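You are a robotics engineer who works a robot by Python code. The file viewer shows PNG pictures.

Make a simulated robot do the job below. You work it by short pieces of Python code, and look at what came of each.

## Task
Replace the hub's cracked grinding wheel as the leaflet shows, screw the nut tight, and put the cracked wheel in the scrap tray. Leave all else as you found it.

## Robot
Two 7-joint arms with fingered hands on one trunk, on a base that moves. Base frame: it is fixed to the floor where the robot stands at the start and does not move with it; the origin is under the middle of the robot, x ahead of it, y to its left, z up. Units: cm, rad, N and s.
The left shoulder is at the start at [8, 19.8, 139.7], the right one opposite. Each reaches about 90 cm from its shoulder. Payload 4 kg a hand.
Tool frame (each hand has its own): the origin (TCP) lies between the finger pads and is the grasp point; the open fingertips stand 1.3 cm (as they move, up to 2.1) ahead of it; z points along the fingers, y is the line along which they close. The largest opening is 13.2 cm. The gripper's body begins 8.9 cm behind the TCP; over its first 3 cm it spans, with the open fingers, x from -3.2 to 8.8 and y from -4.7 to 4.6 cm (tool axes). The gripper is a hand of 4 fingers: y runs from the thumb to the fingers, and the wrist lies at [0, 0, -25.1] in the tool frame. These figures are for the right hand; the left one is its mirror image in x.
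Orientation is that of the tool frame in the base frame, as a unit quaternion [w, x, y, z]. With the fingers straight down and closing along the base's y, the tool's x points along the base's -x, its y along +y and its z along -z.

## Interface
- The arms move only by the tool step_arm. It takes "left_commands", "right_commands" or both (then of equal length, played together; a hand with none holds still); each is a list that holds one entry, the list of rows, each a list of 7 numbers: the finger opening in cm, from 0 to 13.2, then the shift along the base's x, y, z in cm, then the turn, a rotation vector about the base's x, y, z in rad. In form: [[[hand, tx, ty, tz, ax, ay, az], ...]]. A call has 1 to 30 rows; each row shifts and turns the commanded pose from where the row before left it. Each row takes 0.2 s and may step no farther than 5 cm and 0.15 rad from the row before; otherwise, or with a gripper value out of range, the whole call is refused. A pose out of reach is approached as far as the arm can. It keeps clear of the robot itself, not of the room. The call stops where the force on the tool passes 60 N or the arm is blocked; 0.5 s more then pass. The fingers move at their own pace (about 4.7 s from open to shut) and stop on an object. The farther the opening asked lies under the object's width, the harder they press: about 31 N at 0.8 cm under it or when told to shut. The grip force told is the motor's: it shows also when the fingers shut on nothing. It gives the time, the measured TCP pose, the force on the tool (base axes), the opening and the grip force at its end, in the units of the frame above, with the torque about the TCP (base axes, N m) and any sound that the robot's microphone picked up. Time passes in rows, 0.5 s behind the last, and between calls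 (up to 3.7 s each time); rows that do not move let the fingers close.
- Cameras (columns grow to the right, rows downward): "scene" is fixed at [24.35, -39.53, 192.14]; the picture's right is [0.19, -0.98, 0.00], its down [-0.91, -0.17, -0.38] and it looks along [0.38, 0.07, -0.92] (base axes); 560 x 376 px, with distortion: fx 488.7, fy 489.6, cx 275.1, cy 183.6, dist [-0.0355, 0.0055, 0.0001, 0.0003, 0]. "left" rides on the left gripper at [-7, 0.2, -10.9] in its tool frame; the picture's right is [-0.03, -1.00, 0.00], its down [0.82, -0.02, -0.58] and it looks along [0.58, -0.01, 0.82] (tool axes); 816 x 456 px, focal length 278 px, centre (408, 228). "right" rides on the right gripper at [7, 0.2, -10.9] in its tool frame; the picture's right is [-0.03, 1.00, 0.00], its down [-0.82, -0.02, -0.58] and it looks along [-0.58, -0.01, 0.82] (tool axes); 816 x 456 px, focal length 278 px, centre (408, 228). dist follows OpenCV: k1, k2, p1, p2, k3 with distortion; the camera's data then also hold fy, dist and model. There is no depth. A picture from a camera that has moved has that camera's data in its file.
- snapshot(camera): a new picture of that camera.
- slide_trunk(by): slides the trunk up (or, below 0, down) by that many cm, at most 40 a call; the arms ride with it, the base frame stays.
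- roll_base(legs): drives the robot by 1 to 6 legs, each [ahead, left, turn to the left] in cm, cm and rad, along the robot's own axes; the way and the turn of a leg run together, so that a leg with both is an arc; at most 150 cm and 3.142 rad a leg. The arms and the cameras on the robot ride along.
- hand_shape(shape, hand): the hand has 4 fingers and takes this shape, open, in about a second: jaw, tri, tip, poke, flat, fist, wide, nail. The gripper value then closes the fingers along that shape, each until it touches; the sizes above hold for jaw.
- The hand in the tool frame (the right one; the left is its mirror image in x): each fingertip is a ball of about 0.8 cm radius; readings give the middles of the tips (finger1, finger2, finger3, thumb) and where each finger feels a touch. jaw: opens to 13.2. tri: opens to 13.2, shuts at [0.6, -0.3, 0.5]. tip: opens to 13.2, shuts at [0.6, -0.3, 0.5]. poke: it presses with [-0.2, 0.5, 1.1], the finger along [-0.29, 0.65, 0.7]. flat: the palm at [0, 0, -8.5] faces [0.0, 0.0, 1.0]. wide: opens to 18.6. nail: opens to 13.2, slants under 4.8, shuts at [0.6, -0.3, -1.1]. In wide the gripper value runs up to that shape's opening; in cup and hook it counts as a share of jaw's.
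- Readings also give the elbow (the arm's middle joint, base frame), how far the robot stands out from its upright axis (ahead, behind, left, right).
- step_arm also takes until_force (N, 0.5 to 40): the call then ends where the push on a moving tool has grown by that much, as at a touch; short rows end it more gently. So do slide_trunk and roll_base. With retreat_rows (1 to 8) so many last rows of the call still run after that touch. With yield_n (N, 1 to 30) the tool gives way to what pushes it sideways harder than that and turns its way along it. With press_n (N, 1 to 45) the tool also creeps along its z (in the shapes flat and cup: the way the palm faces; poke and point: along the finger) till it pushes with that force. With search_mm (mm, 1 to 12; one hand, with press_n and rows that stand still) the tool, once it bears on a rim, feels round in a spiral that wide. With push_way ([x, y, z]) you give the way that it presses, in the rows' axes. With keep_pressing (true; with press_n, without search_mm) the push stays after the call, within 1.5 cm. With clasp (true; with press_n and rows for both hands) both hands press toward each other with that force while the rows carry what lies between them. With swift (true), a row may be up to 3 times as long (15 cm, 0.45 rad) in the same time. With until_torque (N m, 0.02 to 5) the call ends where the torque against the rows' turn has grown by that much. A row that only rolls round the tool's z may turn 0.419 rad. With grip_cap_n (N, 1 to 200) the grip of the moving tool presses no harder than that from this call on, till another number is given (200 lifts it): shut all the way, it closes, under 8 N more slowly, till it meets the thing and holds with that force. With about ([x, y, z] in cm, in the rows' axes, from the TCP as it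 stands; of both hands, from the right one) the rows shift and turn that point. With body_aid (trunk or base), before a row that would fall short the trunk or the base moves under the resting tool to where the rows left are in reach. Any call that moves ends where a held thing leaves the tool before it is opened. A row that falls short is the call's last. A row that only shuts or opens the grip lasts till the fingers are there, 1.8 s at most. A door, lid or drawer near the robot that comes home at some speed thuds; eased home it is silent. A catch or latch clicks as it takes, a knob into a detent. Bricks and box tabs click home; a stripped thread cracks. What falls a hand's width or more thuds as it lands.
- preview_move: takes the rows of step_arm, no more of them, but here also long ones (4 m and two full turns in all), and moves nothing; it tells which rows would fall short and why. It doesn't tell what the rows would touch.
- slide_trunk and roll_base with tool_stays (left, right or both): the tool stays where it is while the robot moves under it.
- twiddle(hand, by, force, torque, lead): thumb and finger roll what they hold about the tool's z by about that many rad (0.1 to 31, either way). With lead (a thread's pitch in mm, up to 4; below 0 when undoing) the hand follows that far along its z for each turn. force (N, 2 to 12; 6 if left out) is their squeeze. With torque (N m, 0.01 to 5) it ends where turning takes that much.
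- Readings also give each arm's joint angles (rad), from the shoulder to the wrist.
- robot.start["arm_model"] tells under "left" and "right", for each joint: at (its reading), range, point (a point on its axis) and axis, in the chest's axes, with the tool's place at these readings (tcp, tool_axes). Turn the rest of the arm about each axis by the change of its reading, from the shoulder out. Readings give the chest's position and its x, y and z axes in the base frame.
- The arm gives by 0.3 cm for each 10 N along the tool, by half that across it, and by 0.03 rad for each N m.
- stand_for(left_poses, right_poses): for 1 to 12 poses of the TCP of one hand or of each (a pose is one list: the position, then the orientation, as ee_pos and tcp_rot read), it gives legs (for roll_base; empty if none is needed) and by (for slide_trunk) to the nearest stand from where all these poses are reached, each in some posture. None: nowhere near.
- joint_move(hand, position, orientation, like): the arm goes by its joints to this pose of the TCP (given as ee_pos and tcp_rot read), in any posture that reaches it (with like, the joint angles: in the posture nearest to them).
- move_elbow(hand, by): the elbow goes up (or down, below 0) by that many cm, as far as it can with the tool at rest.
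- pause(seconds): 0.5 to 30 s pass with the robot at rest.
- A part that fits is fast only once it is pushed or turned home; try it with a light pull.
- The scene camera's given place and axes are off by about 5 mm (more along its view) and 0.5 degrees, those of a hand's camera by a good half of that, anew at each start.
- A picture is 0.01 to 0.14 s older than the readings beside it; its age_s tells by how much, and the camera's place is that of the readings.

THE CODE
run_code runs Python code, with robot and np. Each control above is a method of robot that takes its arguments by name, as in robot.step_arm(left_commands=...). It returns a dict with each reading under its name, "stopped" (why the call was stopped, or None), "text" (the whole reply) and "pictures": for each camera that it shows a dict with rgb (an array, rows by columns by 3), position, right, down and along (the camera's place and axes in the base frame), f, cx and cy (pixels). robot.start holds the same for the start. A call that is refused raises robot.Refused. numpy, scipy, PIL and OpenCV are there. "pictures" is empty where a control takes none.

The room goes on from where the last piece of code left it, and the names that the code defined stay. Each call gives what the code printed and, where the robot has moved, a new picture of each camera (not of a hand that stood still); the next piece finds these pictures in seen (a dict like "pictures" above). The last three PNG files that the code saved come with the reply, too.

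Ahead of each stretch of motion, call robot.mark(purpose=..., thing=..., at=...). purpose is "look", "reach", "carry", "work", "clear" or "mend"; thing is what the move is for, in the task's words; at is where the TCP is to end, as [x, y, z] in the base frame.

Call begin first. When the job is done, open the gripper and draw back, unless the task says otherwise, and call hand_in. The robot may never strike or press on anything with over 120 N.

Request:
begin()

```text
The code runs in /workdir/runs/start0.
time: 0.0
left_ee_pos: [31.13, 6.0, 98.67]
left_tcp_rot: [0.0, 0.0, 1.0, -0.001]
left_wrist_force: [-0.1, 0.5, -0.5]
left_moment: [0.01, 0.0, -0.02]
left_width: 13.18
left_grip_force: 0.1
left_shape: jaw
left_fingertips: [[-1.82, 7.37, 0.52], [1.8, 7.33, 0.51], [1.85, -7.29, 0.43], [-1.87, -7.33, 0.52]]
left_joint angles: [-0.534, -0.935, 1.395, 1.482, 2.14, 2.522, -2.037]
left_elbow: [5.53, 21.08, 116.2]
right_ee_pos: [33.59, -31.19, 98.69]
right_tcp_rot: [0.0, 0.0, 1.0, 0.0]
right_wrist_force: [-0.4, -0.9, 0.1]
right_moment: [-0.01, 0.01, -0.02]
right_width: 13.2
right_grip_force: 0.1
right_shape: jaw
right_fingertips: [[1.75, 7.4, 0.47], [-1.83, 7.41, 0.49], [-1.83, -7.38, 0.52], [1.81, -7.37, 0.49]]
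right_joint angles: [0.422, -0.735, 1.168, 1.6, 1.937, 2.763, -0.056]
right_elbow: [7.24, -19.38, 113.29]
trunk travel left (down, up): [-80.6, 3.4]
robot x, y, heading: [0.03, 0.38, -0.0]
stands out: [40.7, 27.5, 34.5, 39.5]
chest position: [0.11, -0.0, 139.64]
chest axes: [[1.0, 0.0, -0.0007], [0.0, 1.0, 0.0003], [0.0007, -0.0003, 1.0]]
at 0 s; pictures: scene, right, left
```

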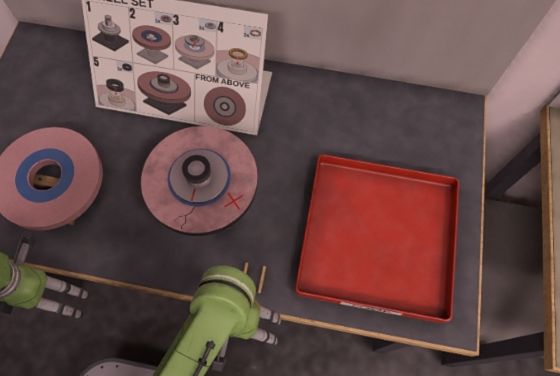

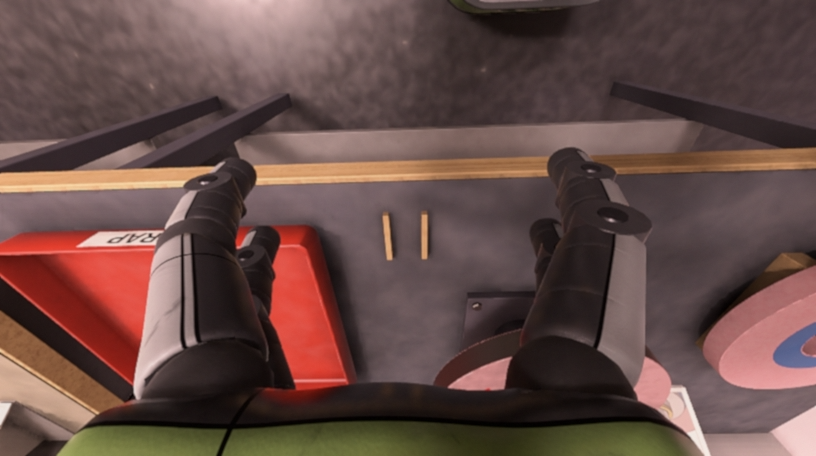

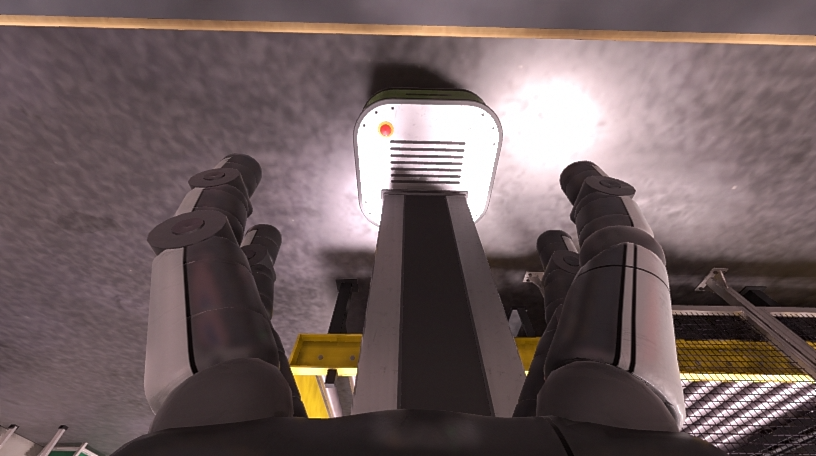

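```python
from PIL import Image
import cv2
print(robot.start.keys())
print(robot.start['arm_model'])
P=robot.start['pictures']
for k,v in P.items():
    print(k,{a:b for a,b in v.items() if a!='rgb'})
def crop(pic,box,s,name):
    im=Image.fromarray(pic['rgb'] if isinstance(pic,dict) else pic).crop(box)
    im=im.resize((int(im.width*s),int(im.height*s)),Image.LANCZOS); im.save(name)
crop(P['scene'],(70,0,290,145),5,'a.png')
crop(P['scene'],(0,110,290,310),4,'b.png')
```

```text
dict_keys(['stopped', 'text', 'time', 'left_ee_pos', 'left_tcp_rot', 'left_wrist_force', 'left_moment', 'left_width', 'left_grip_force', 'left_shape', 'left_fingertips', 'left_joint angles', 'left_elbow', 'right_ee_pos', 'right_tcp_rot', 'right_wrist_force', 'right_moment', 'right_width', 'right_grip_force', 'right_shape', 'right_fingertips', 'right_joint angles', 'right_elbow', 'trunk travel left (down, up)', 'robot x, y, heading', 'stands out', 'chest position', 'chest axes', 'pictures', 'arm_model'])
{'left': {'at': [-0.53477, -0.93637, 1.39399, 1.48178, 2.13995, 2.52218, -2.03767], 'range': [[-1.8675, 1.8675], [-1.15192, 2.16421], [-0.45379, 1.65806], [0.03491, 2.56563], [-2.86234, 2.86234], [-2.86234, 2.86234], [-3.00197, 3.00197]], 'point': [[7.89, 19.8, 10.02], [7.9, 19.8, 0.01], [-3.73, 26.69, -9.95], [5.45, 21.25, -23.42], [14.4, 15.95, -23.25], [31.05, 6.09, -15.76], [31.05, 6.09, -22.76]], 'axis': [[-0.0007, 0.0003, 1.0], [-0.5097, -0.8604, -0.0001], [-0.5097, -0.8604, -0.0001], [-0.5097, -0.8604, -0.0001], [-0.8023, 0.4753, -0.3611], [-0.3901, 0.7734, 0.4997], [-0.0007, 0.0003, 1.0]], 'slides': [False, False, False, False, False, False, False], 'tcp': [31.06, 6.08, -40.9], 'tool_axes': [[-1.0, 0.0, -0.0007], [-0.0001, 1.0, -0.0003], [0.0007, -0.0003, -1.0]]}, 'right': {'at': [0.4215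, -0.73409, 1.16797, 1.59994, 1.93732, 2.76251, -0.05498], 'range': [[-1.8675, 1.8675], [-1.15192, 2.16421], [-0.45379, 1.65806], [0.03491, 2.56563], [-2.86234, 2.86234], [-2.86234, 2.86234], [-3.00197, 3.00197]], 'point': [[7.89, -19.71, 10.03], [7.9, -19.71, 0.03], [-2.36, -15.11, -12.45], [7.08, -19.34, -26.17], [16.52, -23.57, -25.02], [33.45, -31.16, -15.74], [33.46, -31.17, -22.74]], 'axis': [[0.0007, -0.0003, -1.0], [-0.4091, -0.9125, 0.0], [-0.4091, -0.9125, 0.0], [-0.4091, -0.9125, 0.0], [0.816, -0.3659, 0.4474], [0.8652, -0.0479, -0.4992], [0.0011, -0.0003, -1.0]], 'slides': [False, False, False, False, False, False, False], 'tcp': [33.48, -31.17, -40.87], 'tool_axes': [[-1.0, 0.0001, -0.0011], [0.0001, 1.0, -0.0003], [0.0011, -0.0003, -1.0]]}}
scene {'position': array([ 24.35, -39.53, 192.14]), 'right': array([ 0.1892, -0.9819,  0.    ]), 'down': array([-0.9074, -0.1749, -0.3821]), 'along': array([ 0.3752,  0.0723, -0.9241]), 'f': 488.7, 'cx': 275.1, 'cy': 183.6, 'fy': 489.6, 'dist': array([-0.0355,  0.0055,  0.0001,  0.0003,  0.    ]), 'model': 'radial', 'age_s': 0.099}
right {'position': array([ 26.69, -31.05, 109.63]), 'right': array([ 2.730e-02,  9.997e-01, -8.000e-04]), 'down': array([ 0.8161, -0.0218,  0.5774]), 'along': array([ 0.5772, -0.0164, -0.8164]), 'f': 278.1, 'cx': 408.0, 'cy': 228.0, 'age_s': 0.091}
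left {'position': array([ 38.22,   6.04, 109.51]), 'right': array([ 2.550e-02, -9.997e-01, -7.000e-04]), 'down': array([-0.8163, -0.0212,  0.5771]), 'along': array([-0.5769, -0.0141, -0.8166]), 'f': 278.1, 'cx': 408.0, 'cy': 228.0, 'age_s': 0.079}
at 0 s; pictures: a.png, b.png
```

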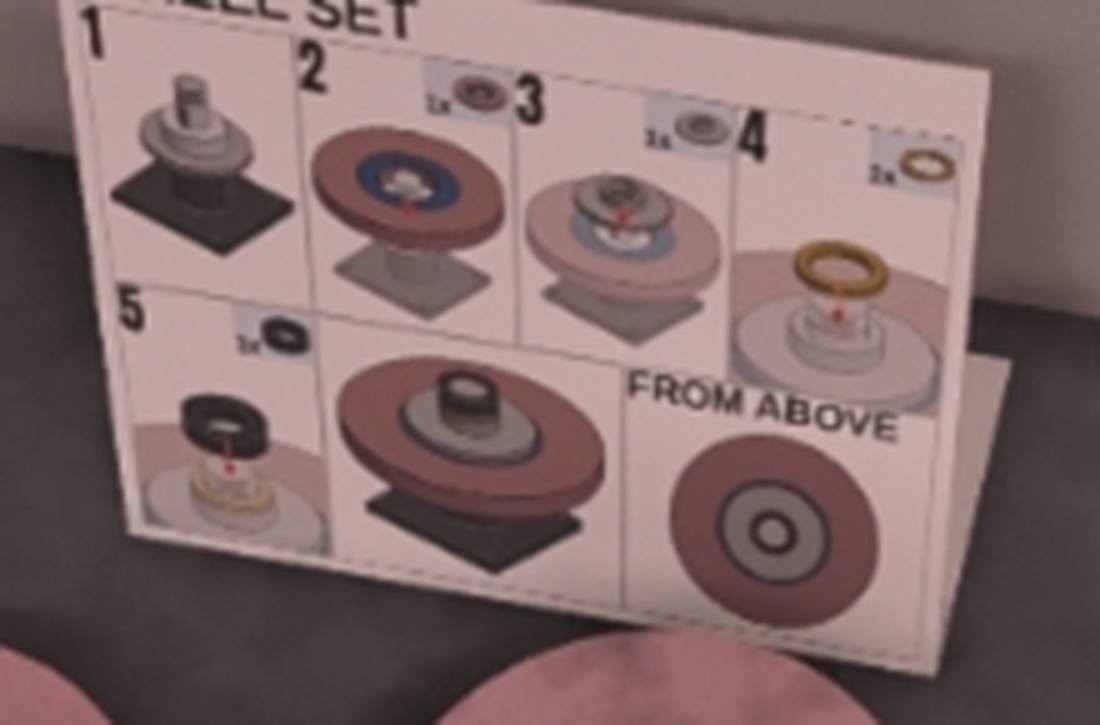

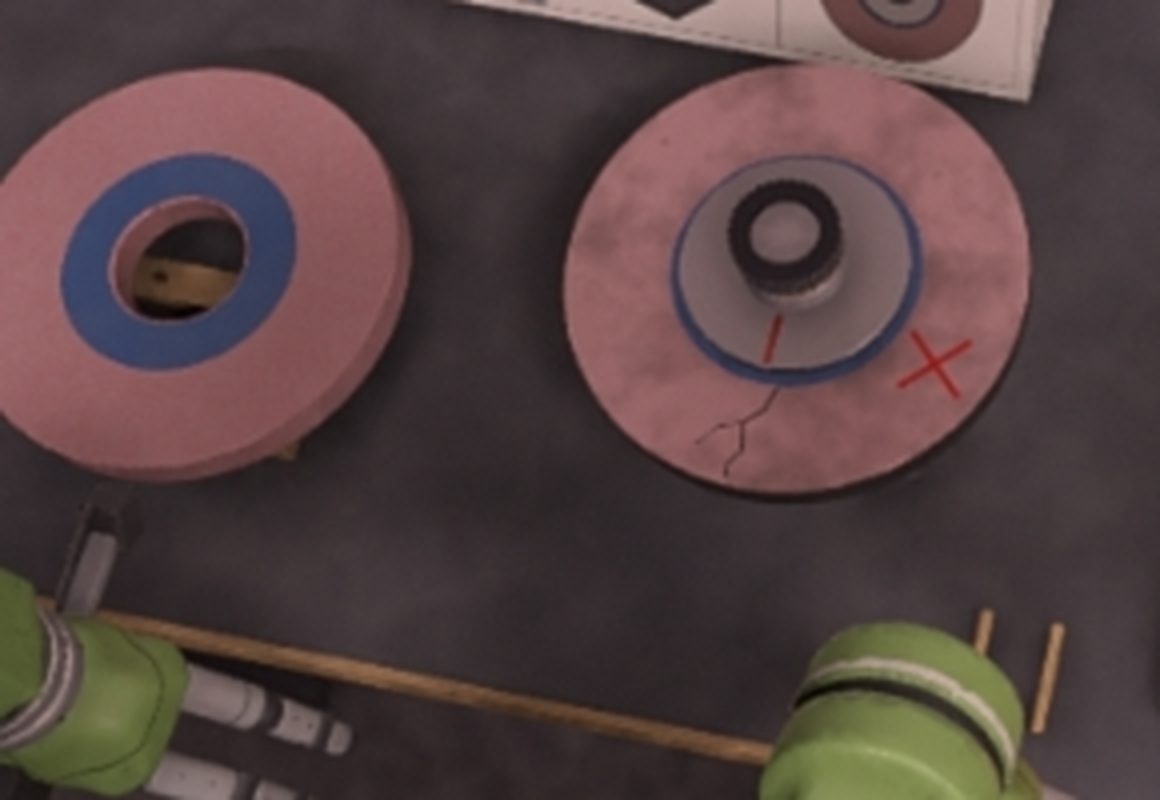

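```python
def avg(cam,n=8):
    ims=[]
    for i in range(n):
        r=robot.snapshot(camera=cam); p=r['pictures'][cam]; ims.append(p['rgb'].astype(float))
    q=dict(p); q['rgb']=np.clip(np.mean(ims,0),0,255).astype(np.uint8); 
    print(cam,'noise',np.std(np.array(ims),0).mean())
    return q
def ray(p,u,v):
    if 'dist' in p:
        K=np.array([[p['f'],0,p['cx']],[0,p['fy'],p['cy']],[0,0,1]])
        x,y=cv2.undistortPoints(np.array([[[u,v]]],float),K,np.array(p['dist']))[0,0]
    else:
        x=(u-p['cx'])/p['f']; y=(v-p['cy'])/p['f']
    d=np.array(p['along'])+x*np.array(p['right'])+y*np.array(p['down'])
    return np.array(p['position'],float),d/np.linalg.norm(d)
def onz(p,u,v,z):
    o,d=ray(p,u,v); return o+d*(z-o[2])/d[2]
def proj(p,X):
    X=np.atleast_2d(X)-np.array(p['position'])
    x=X@np.array(p['right']);y=X@np.array(p['down']);z=X@np.array(p['along'])
    x=x/z;y=y/z
    if 'dist' in p:
        k1,k2,p1,p2,k3=p['dist']; r2=x*x+y*y; f=1+k1*r2+k2*r2*r2+k3*r2**3
        x,y=x*f+2*p1*x*y+p2*(r2+2*x*x), y*f+p1*(r2+2*y*y)+2*p2*x*y
        return np.stack([p['f']*x+p['cx'],p['fy']*y+p['cy']],1)
    return np.stack([p['f']*x+p['cx'],p['f']*y+p['cy']],1)
def tri(*obs):
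    A=np.zeros((3,3));b=np.zeros(3);R=[]
    for p,u,v in obs:
        o,d=ray(p,u,v);M=np.eye(3)-np.outer(d,d);A+=M;b+=M@o;R.append((o,M))
    X=np.linalg.solve(A,b)
    return X,[round(float(np.linalg.norm(M@(X-o))),2) for o,M in R]
S0=avg('scene'); R0=avg('right'); 
crop(S0,(130,115,270,245),8,'a.png')
crop(R0,(340,180,816,456),3,'b.png')
crop(S0,(220,140,490,370),4,'c.png')
```

```text
scene noise 0.6902173164594397
right noise 2.9668572156746595
at 0 s; pictures: a.png, b.png, c.png
```

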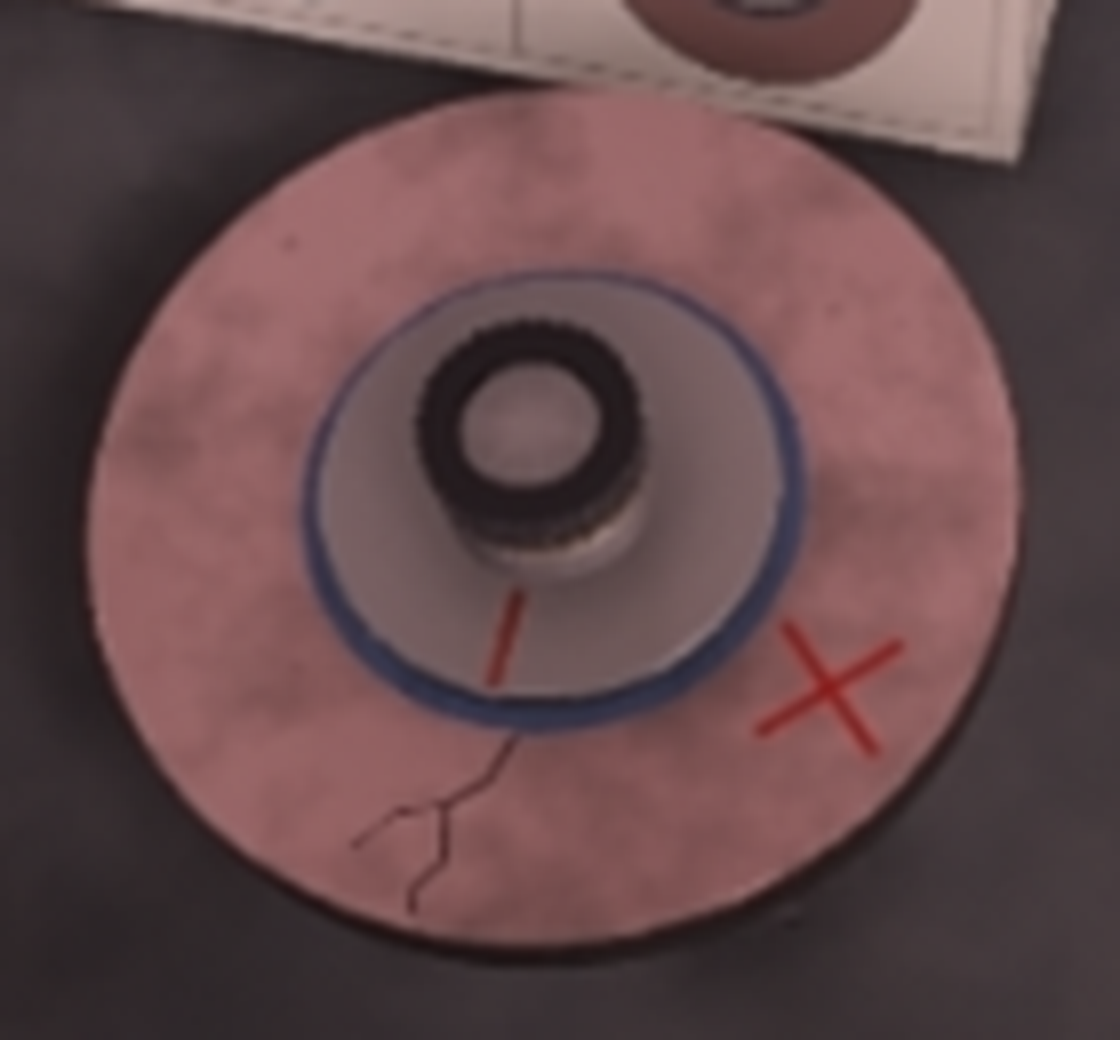

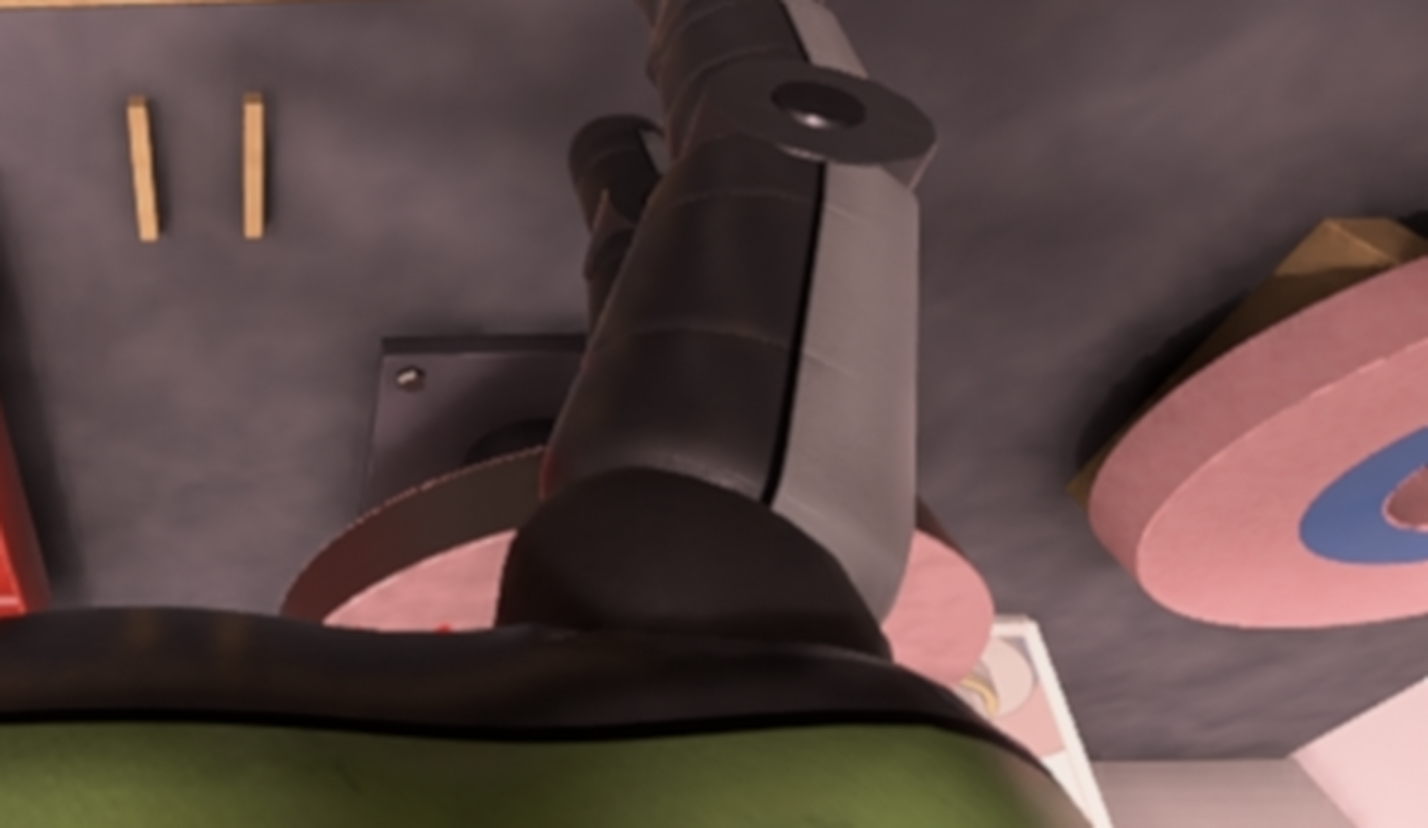

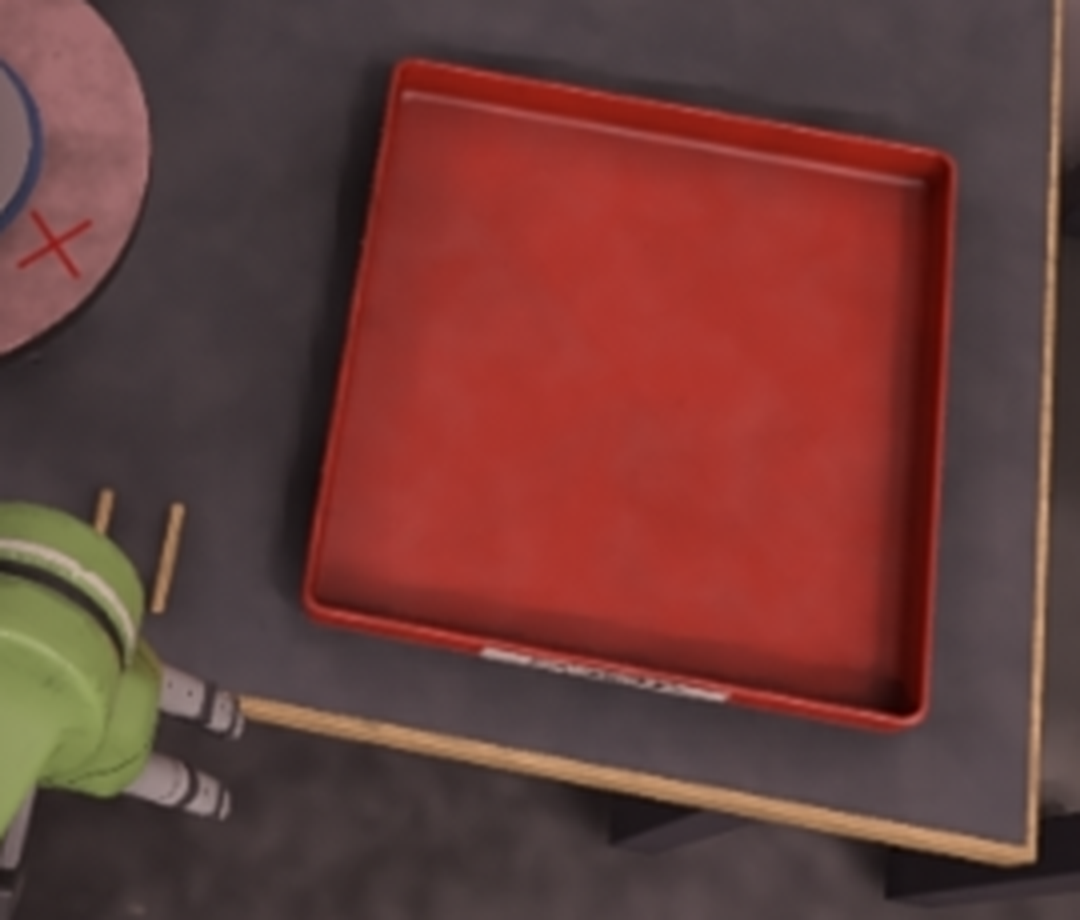

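```python
print(tri((S0,264.5,266.2),(R0,389.7,260)))
print(tri((S0,259.5,293),(R0,385.7,214.3)))
print(tri((S0,247,262.5),(R0,424.3,259.3)))
# tray near-left rim corner
print('tray',tri((S0,220+310/4,140+612/4),(R0,310,229)))
from scipy.optimize import least_squares
def circ(c,r,n=200):
    t=np.linspace(0,2*np.pi,n);return np.stack([c[0]+r*np.cos(t),c[1]+r*np.sin(t),np.full(n,c[2])],1)
def fitcirc(obs,x0,fixz=None,fixr=None):
    def res(x):
        z=x[2] if fixz is None else fixz; r=x[3] if fixr is None else fixr
        out=[]
        for p,pts in obs:
            for u,v in pts:
                X=onz(p,u,v,z); d=X[:2]-x[:2]; n=np.linalg.norm(d)
                Y=np.array([*(x[:2]+d/n*r),z]); T=np.array([-d[1],d[0],0])/n*0.01
                a=proj(p,Y)[0]; t=proj(p,Y+T)[0]-a; t/=np.linalg.norm(t)
                out.append((u-a[0])*t[1]-(v-a[1])*t[0])
        return out
    s=least_squares(res,x0); x=s.x.copy()
    if fixz is not None:x[2]=fixz
    if fixr is not None:x[3]=fixr
    return x.round(2),np.round(np.std(s.fun),2)
def un(pts,x0,y0,s): return [(x0+u/s,y0+v/s) for u,v in pts]
oldS=un([(88,540),(1020,490),(600,87),(540,947),(230,222),(900,200),(230,827),(880,803)],130,115,8)
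oldR=un([(325,622),(400,572),(510,531),(994,605),(960,555),(920,532),(965,675)],340,180,3)
print('old',fitcirc([(S0,oldS),(R0,oldR)],[60,-15,85,12]))
newS=un([(215,68),(398,240),(345,112),(130,468),(310,395),(0,412),(0,185),(100,98)],0,110,4)
newR=un([(1138,560),(1200,455),(1300,385),(1420,332),(1200,618),(1300,628),(1420,620)],340,180,3)
print('new',fitcirc([(S0,newS),(R0,newR)],[60,20,80,12]))
```

```text
(array([ 47.47654156, -33.176135  ,  86.54492815]), [0.51, 0.51])
(array([ 41.546536  , -33.22478271,  86.48613678]), [0.48, 0.48])
(array([ 47.72410066, -29.26321026,  86.17016107]), [0.55, 0.55])
tray (array([ 42.93415341, -41.07766047,  86.86282117]), [0.4, 0.4])
old (array([ 62.25, -16.15,  95.6 ,  12.46]), np.float64(1.47))
new (array([58.19, 20.87, 89.64, 12.82]), np.float64(1.95))
at 0 s; pictures: none, as the robot has not moved
```

```python
from scipy.spatial.transform import Rotation as Rot
last=dict(robot.start)
def Rq(q): return Rot.from_quat([q[1],q[2],q[3],q[0]])
def qR(R): q=R.as_quat(); return [q[3],q[0],q[1],q[2]]
DOWN=Rq([0,0,1,0])
def yaw(a): return Rot.from_rotvec([0,0,a])*DOWN
def pose(h): return np.array(last[h+'_ee_pos'],float),Rq(last[h+'_tcp_rot'])
def upd(r,show=('right',)):
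    for k,v in r.items():
        if k!='pictures': last[k]=v
    print('t',r.get('time'),'stopped:',r.get('stopped'))
    for h in show:
        R=Rq(last[h+'_tcp_rot']); e=(R*DOWN.inv()).as_euler('zyx')
        print(h,last[h+'_ee_pos'],'yaw/p/r',e.round(3),'F',last[h+'_wrist_force'],'M',last[h+'_moment'],'w',last[h+'_width'],'g',last[h+'_grip_force'],'q',last[h+'_joint angles'])
    for l in r['text'].split('\n'):
        k=l.split(':')[0]
        if k not in robot.start or k=='stopped': print('  >',l)
    return r
def rows_lin(dp,rv,w,n=None,vmax=3.5,amax=0.13):
    dp=np.array(dp,float);rv=np.array(rv,float)
    if n is None: n=int(max(1,np.ceil(np.linalg.norm(dp)/vmax),np.ceil(np.linalg.norm(rv)/amax)))
    return [[float(w),*map(float,dp/n),*map(float,rv/n)] for i in range(n)]
shots=[]
def shot(h,name,n=4):
    p=avg(h,n); p['tcp']=pose(h); p['name']=name; p['hand']=h; p['tips']=last[h+'_fingertips']; shots.append(p); return p
R0['tcp']=pose('right');R0['name']='R0';R0['hand']='right';shots.append(R0)
p,R=pose('right')
rows=rows_lin([5,3,8],[0,0,0],13.2)+rows_lin(np.array([49,-19,110])-p-[5,3,8],[0,0,0],13.2)
print(robot.preview_move(right_commands=[rows])['text'])
robot.mark(purpose='reach',thing='nut',at=[49,-19,110])
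r=upd(robot.step_arm(right_commands=[rows]))
R1=shot('right','R1'); crop(R1,(200,100,660,456),3,'a.png')
```

```text
right hand would fall short: row 1, 2, 3 (row 1: the arm would meet the robot's body; short by 1.9 cm and 0.0 rad; no clear posture reaches the last pose from here; it does with the base 0.0 cm ahead and 10.0 to the left; it does with the tool turned by [-0.262, 0.0, 0.0] rad about the base axes; with body_aid the robot looks for a place from which the rows are in reach)
right fingertips at the last pose, as now bent (base frame): [[47.2, -11.6, 109.5], [50.8, -11.6, 109.5], [50.8, -26.4, 109.5], [47.2, -26.4, 109.5]]
t 1.2 stopped: None
right [34.29, -30.79, 99.85] yaw/p/r [ 0.  0. -0.] F [0.0, -1.4, -0.1] M [-0.01, 0.0, -0.01] w 13.2 g 0.0 q [0.398, -0.75, 1.241, 1.555, 1.897, 2.806, -0.072]
  > right hand out of reach, approached as far as the arm can: row 1 (row 1: the arm would meet the robot's body; short by 1.9 cm and 0.0 rad)
  > right joints allow a turn about the tool's z of: [3.142, 0.0]
right noise 2.100629511751766
at 1 s; pictures: scene, right, a.png
```

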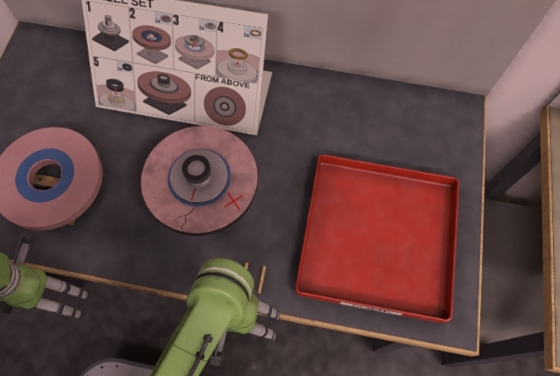

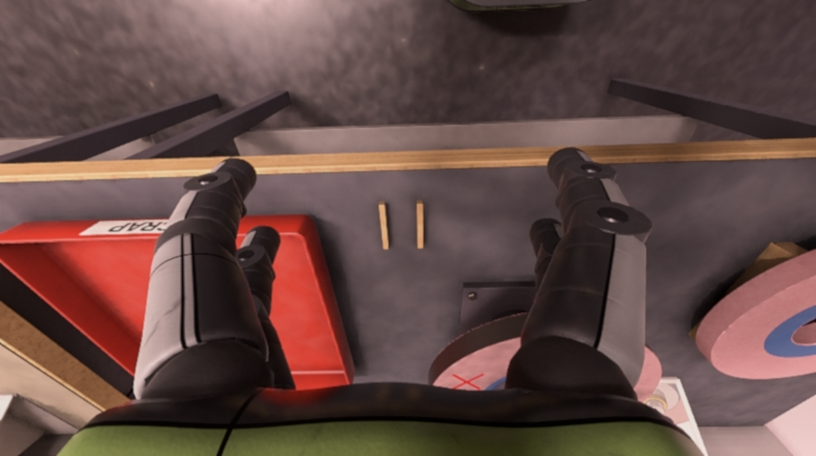

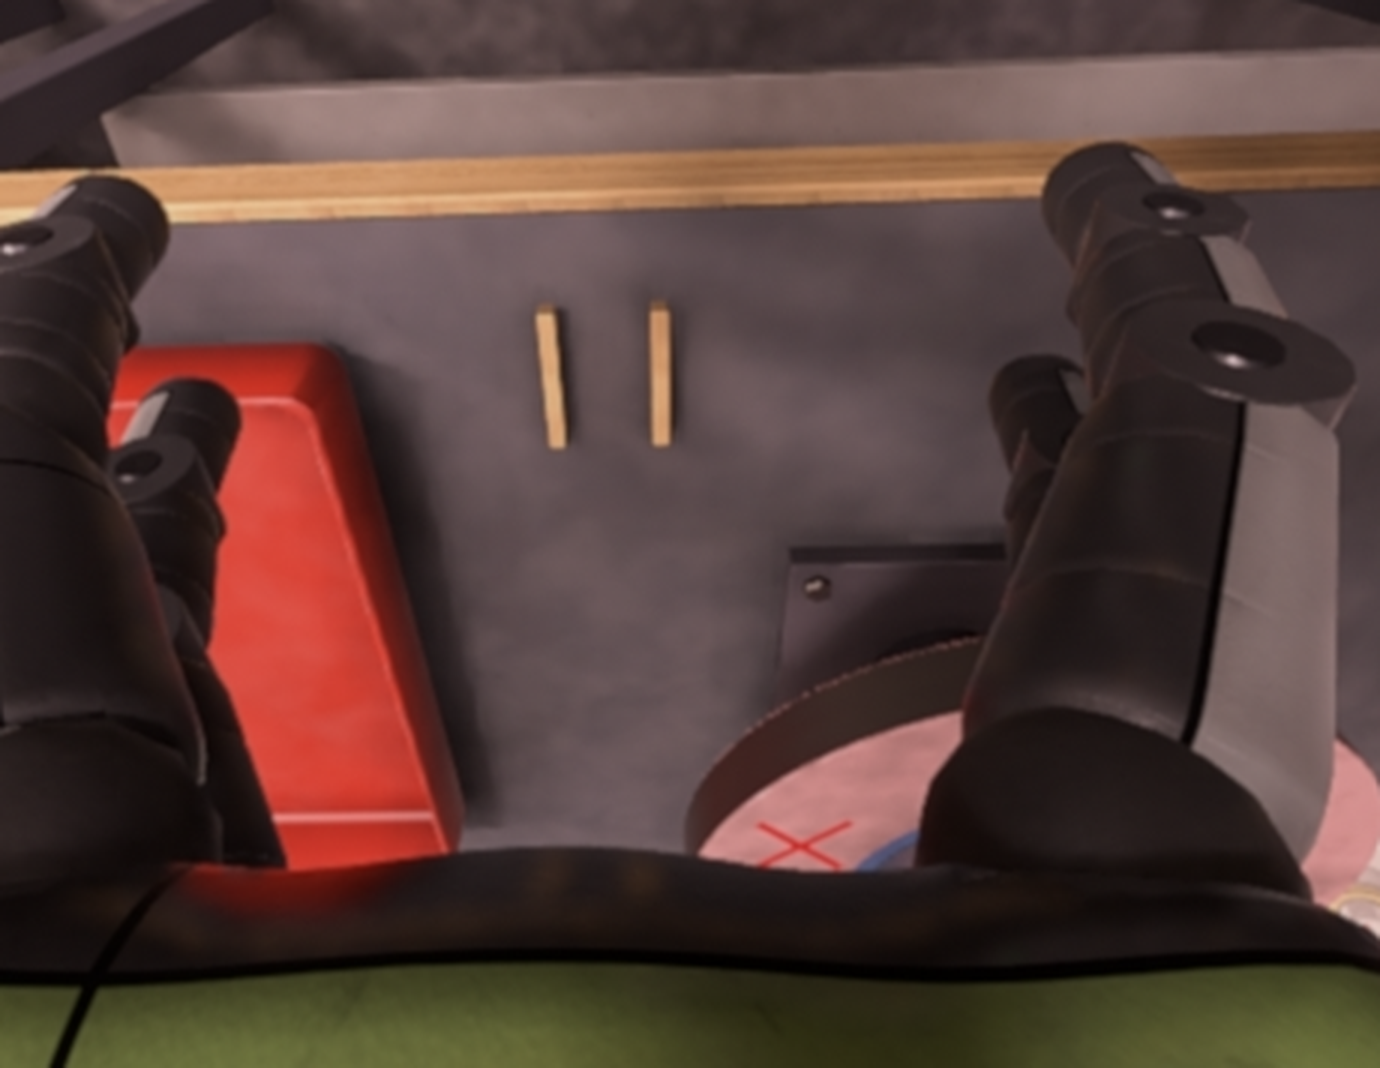

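```python
AM=robot.start['arm_model']
def fk(h,q,allp=False):
    m=AM[h]; R=np.eye(3); t=np.zeros(3); pts=[]
    for i in range(7):
        a=np.array(m['axis'][i]);a/=np.linalg.norm(a);p=np.array(m['point'][i])
        pts.append(R@p+t)
        Ri=Rot.from_rotvec(a*(q[i]-m['at'][i])).as_matrix()
        t=t+R@(p-Ri@p); R=R@Ri
    T=R@np.array(m['tcp'])+t; O=R@np.array(m['tool_axes']).T
    return (T,O,pts) if allp else (T,O)
def ik(h,P,Rt,q0,chest=None,hd=0,j6=2.78):
    c=np.array(last['chest position']) if chest is None else np.array(chest)
    B=Rot.from_rotvec([0,0,hd]).as_matrix()
    lo,hi=np.array(AM[h]['range']).T; lo=lo+0.03;hi=hi-0.03; lo[5]=-j6;hi[5]=j6
    Pl=B.T@(np.array(P)-c); Rl=B.T@Rt.as_matrix(); q0=np.clip(q0,lo+1e-3,hi-1e-3)
    def res(q):
        T,O=fk(h,q); return np.r_[T-Pl,30*Rot.from_matrix(O@Rl.T).as_rotvec(),0.02*(q-q0)]
    s=least_squares(res,q0,bounds=(lo,hi),max_nfev=80)
    return s.x,np.linalg.norm(s.fun[:6])
print(fk('right',last['right_joint angles'])[0]+last['chest position'],last['trunk travel left (down, up)'])
for cz in (139.64,143):
  for x in (40,45,50,55,58,62,66,69):
    ok=[z for z in range(85,118,2) if ik('right',[x,-17,z],DOWN,last['right_joint angles'],[0.1,0,cz])[1]<0.1]
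    print(cz,x,ok[:1],ok[-1:])
```

```text
[ 34.24802576 -30.75366292  99.91452618] [-80.6, 3.4]
139.64 40 [85] [103]
139.64 45 [85] [105]
139.64 50 [85] [109]
139.64 55 [85] [115]
139.64 58 [85] [117]
139.64 62 [85] [117]
139.64 66 [87] [117]
139.64 69 [93] [117]
143 40 [85] [107]
143 45 [85] [109]
143 50 [85] [111]
143 55 [85] [117]
143 58 [85] [117]
143 62 [85] [117]
143 66 [91] [117]
143 69 [97] [117]
at 1 s; pictures: none, as the robot has not moved
```

```python
def run(show=None,force=False,**kw):
    cm={k:v for k,v in kw.items() if k.endswith('_commands')}
    pv=robot.preview_move(**cm,**({'about':kw['about']} if 'about' in kw else {}))['text']
    if 'short' in pv and not force:
        print('PREVIEW:',pv); raise RuntimeError('preview short')
    show=show or [k.split('_')[0] for k in cm]
    return upd(robot.step_arm(**kw),show)
p,R=pose('right')
w1=np.array([45,-25,103.]);w2=np.array([55,-16.5,108.])
rows=rows_lin(w1-p,[0,0,0],13.2)+rows_lin(w2-w1,[0,0,0],13.2)
print(robot.preview_move(right_commands=[rows])['text'])
robot.mark(purpose='reach',thing='nut',at=list(w2))
r=run(right_commands=[rows])
R2=shot('right','R2'); crop(R2,(200,80,660,436),3,'a.png')
```

```text
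every row is in reach
right fingertips at the last pose, as now bent (base frame): [[53.2, -9.1, 107.5], [56.8, -9.1, 107.5], [56.8, -23.9, 107.5], [53.2, -23.9, 107.5]]
t 3.6 stopped: None
right [54.92, -16.43, 108.08] yaw/p/r [ 0.     0.002 -0.   ] F [0.7, -0.3, 0.3] M [0.0, 0.0, -0.04] w 13.2 g 0.0 q [-0.072, 0.072, 1.22, 0.775, 1.826, 2.882, 0.326]
  > right joints allow a turn about the tool's z of: [2.618, -3.665]
right noise 1.9442843117125526
at 4 s; pictures: scene, right, a.png
```

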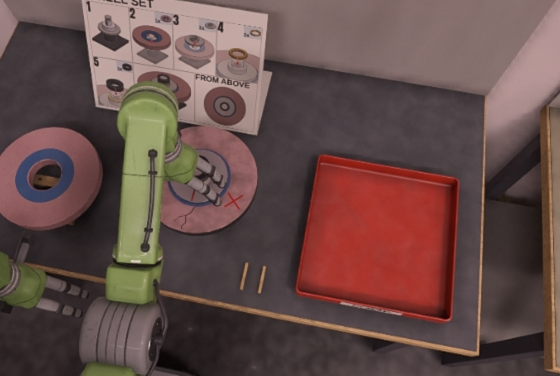

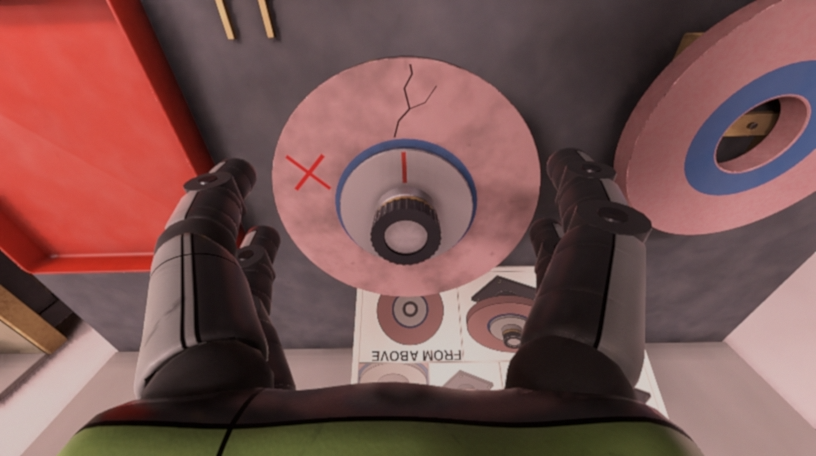

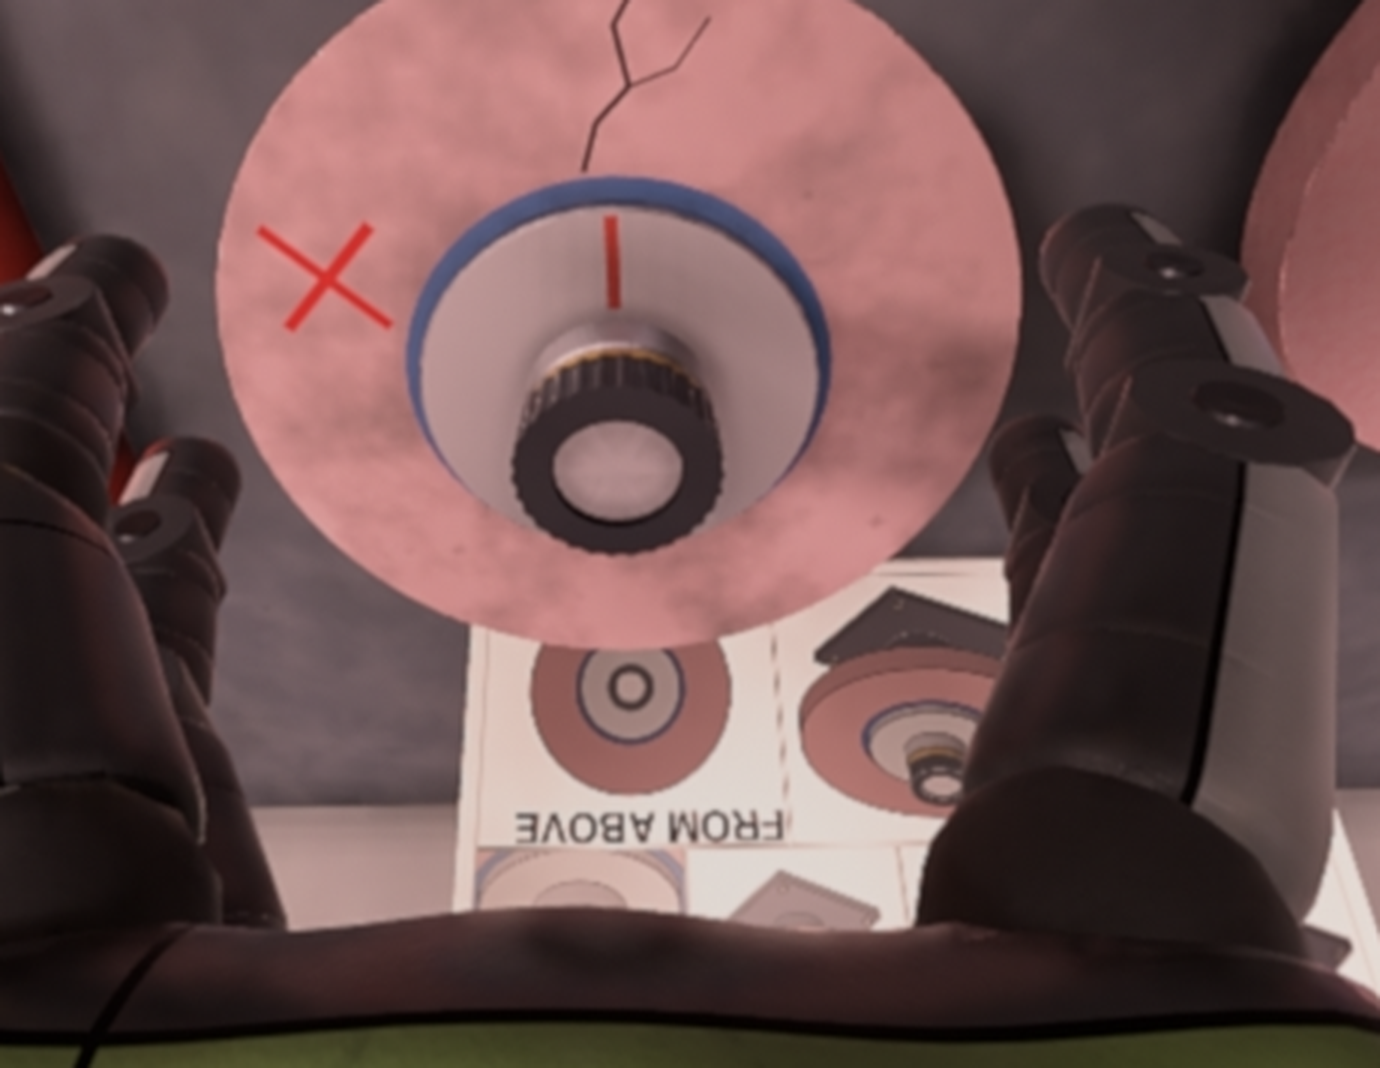

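```python
def overlay(pic,curves=(),pts=(),box=None,s=3,name='a.png',gain=1.0):
    box=box or (0,0,pic['rgb'].shape[1],pic['rgb'].shape[0])
    im=Image.fromarray(pic['rgb']).crop(box); im=np.array(im.resize((int(im.width*s),int(im.height*s)),Image.BICUBIC))
    if gain!=1: im=(255*(im/255.)**(1/gain)).astype(np.uint8)
    cols=[(0,255,0),(0,255,255),(255,255,0),(255,0,255),(0,128,255),(255,128,0)]
    for i,c in enumerate(curves):
        uv=(proj(pic,c)-box[:2])*s
        for u,v in uv[::2]: cv2.circle(im,(int(u),int(v)),1,cols[i%6],-1)
    for X in pts:
        u,v=(proj(pic,X)[0]-box[:2])*s; cv2.drawMarker(im,(int(u),int(v)),(0,255,0),cv2.MARKER_CROSS,12,1)
    Image.fromarray(im).save(name)
def sph(pic,c,r,n=80):
    d=np.array(c)-pic['position'];L=np.linalg.norm(d);d/=L;a=np.cross(d,[1,0.1,0]);a/=np.linalg.norm(a);b=np.cross(d,a)
    t=np.linspace(0,2*np.pi,n)[:,None];return c+r*(a*np.cos(t)+b*np.sin(t))
def tipsW(h):
    p,R=pose(h); return p+R.apply(last[h+'_fingertips'])
overlay(R2,[sph(R2,c,0.8) for c in tipsW('right')],tipsW('right'),(170,130,650,300),3,'a.png',1.5)
S1=avg('scene',4)
overlay(S1,[],list(tipsW('right'))+list(tipsW('left')),(40,140,260,330),6,'b.png',1.3)
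crop(R2,(330,130,490,280),8,'c.png')
print(tipsW('right'),tipsW('left'))
for s_ in shots:
    p,R=s_['tcp']; print(R.inv().apply(s_['position']-p),R.inv().apply([s_['right'],s_['down'],s_['along']]).round(4).tolist())
```

```text
scene noise 0.603250098720932
[[ 53.1690635   -9.03       107.61350094]
 [ 56.74901634  -9.02       107.58634098]
 [ 56.74895634 -23.81       107.55634104]
 [ 53.10902362 -23.8        107.59362098]] [[32.95894162 13.38894162 98.15162212]
 [29.33896894 13.34896894 98.16894206]
 [29.28915828 -1.27084172 98.27828168]
 [33.00897092 -1.31102908 98.18092206]]
[  6.9    0.14 -10.94] [[-0.0273, 0.9997, 0.0008], [-0.8161, -0.0218, -0.5774], [-0.5772, -0.0164, 0.8164]]
[  6.82   0.13 -10.94] [[-0.0264, 0.9997, -0.0005], [-0.8166, -0.0219, -0.5769], [-0.5766, -0.0149, 0.8169]]
[  6.9618261    0.15       -10.90609817] [[-0.0263, 0.9997, 0.0005], [-0.8149, -0.0212, -0.5791], [-0.5788, -0.0157, 0.8152]]
at 4 s; pictures: a.png, b.png, c.png
```

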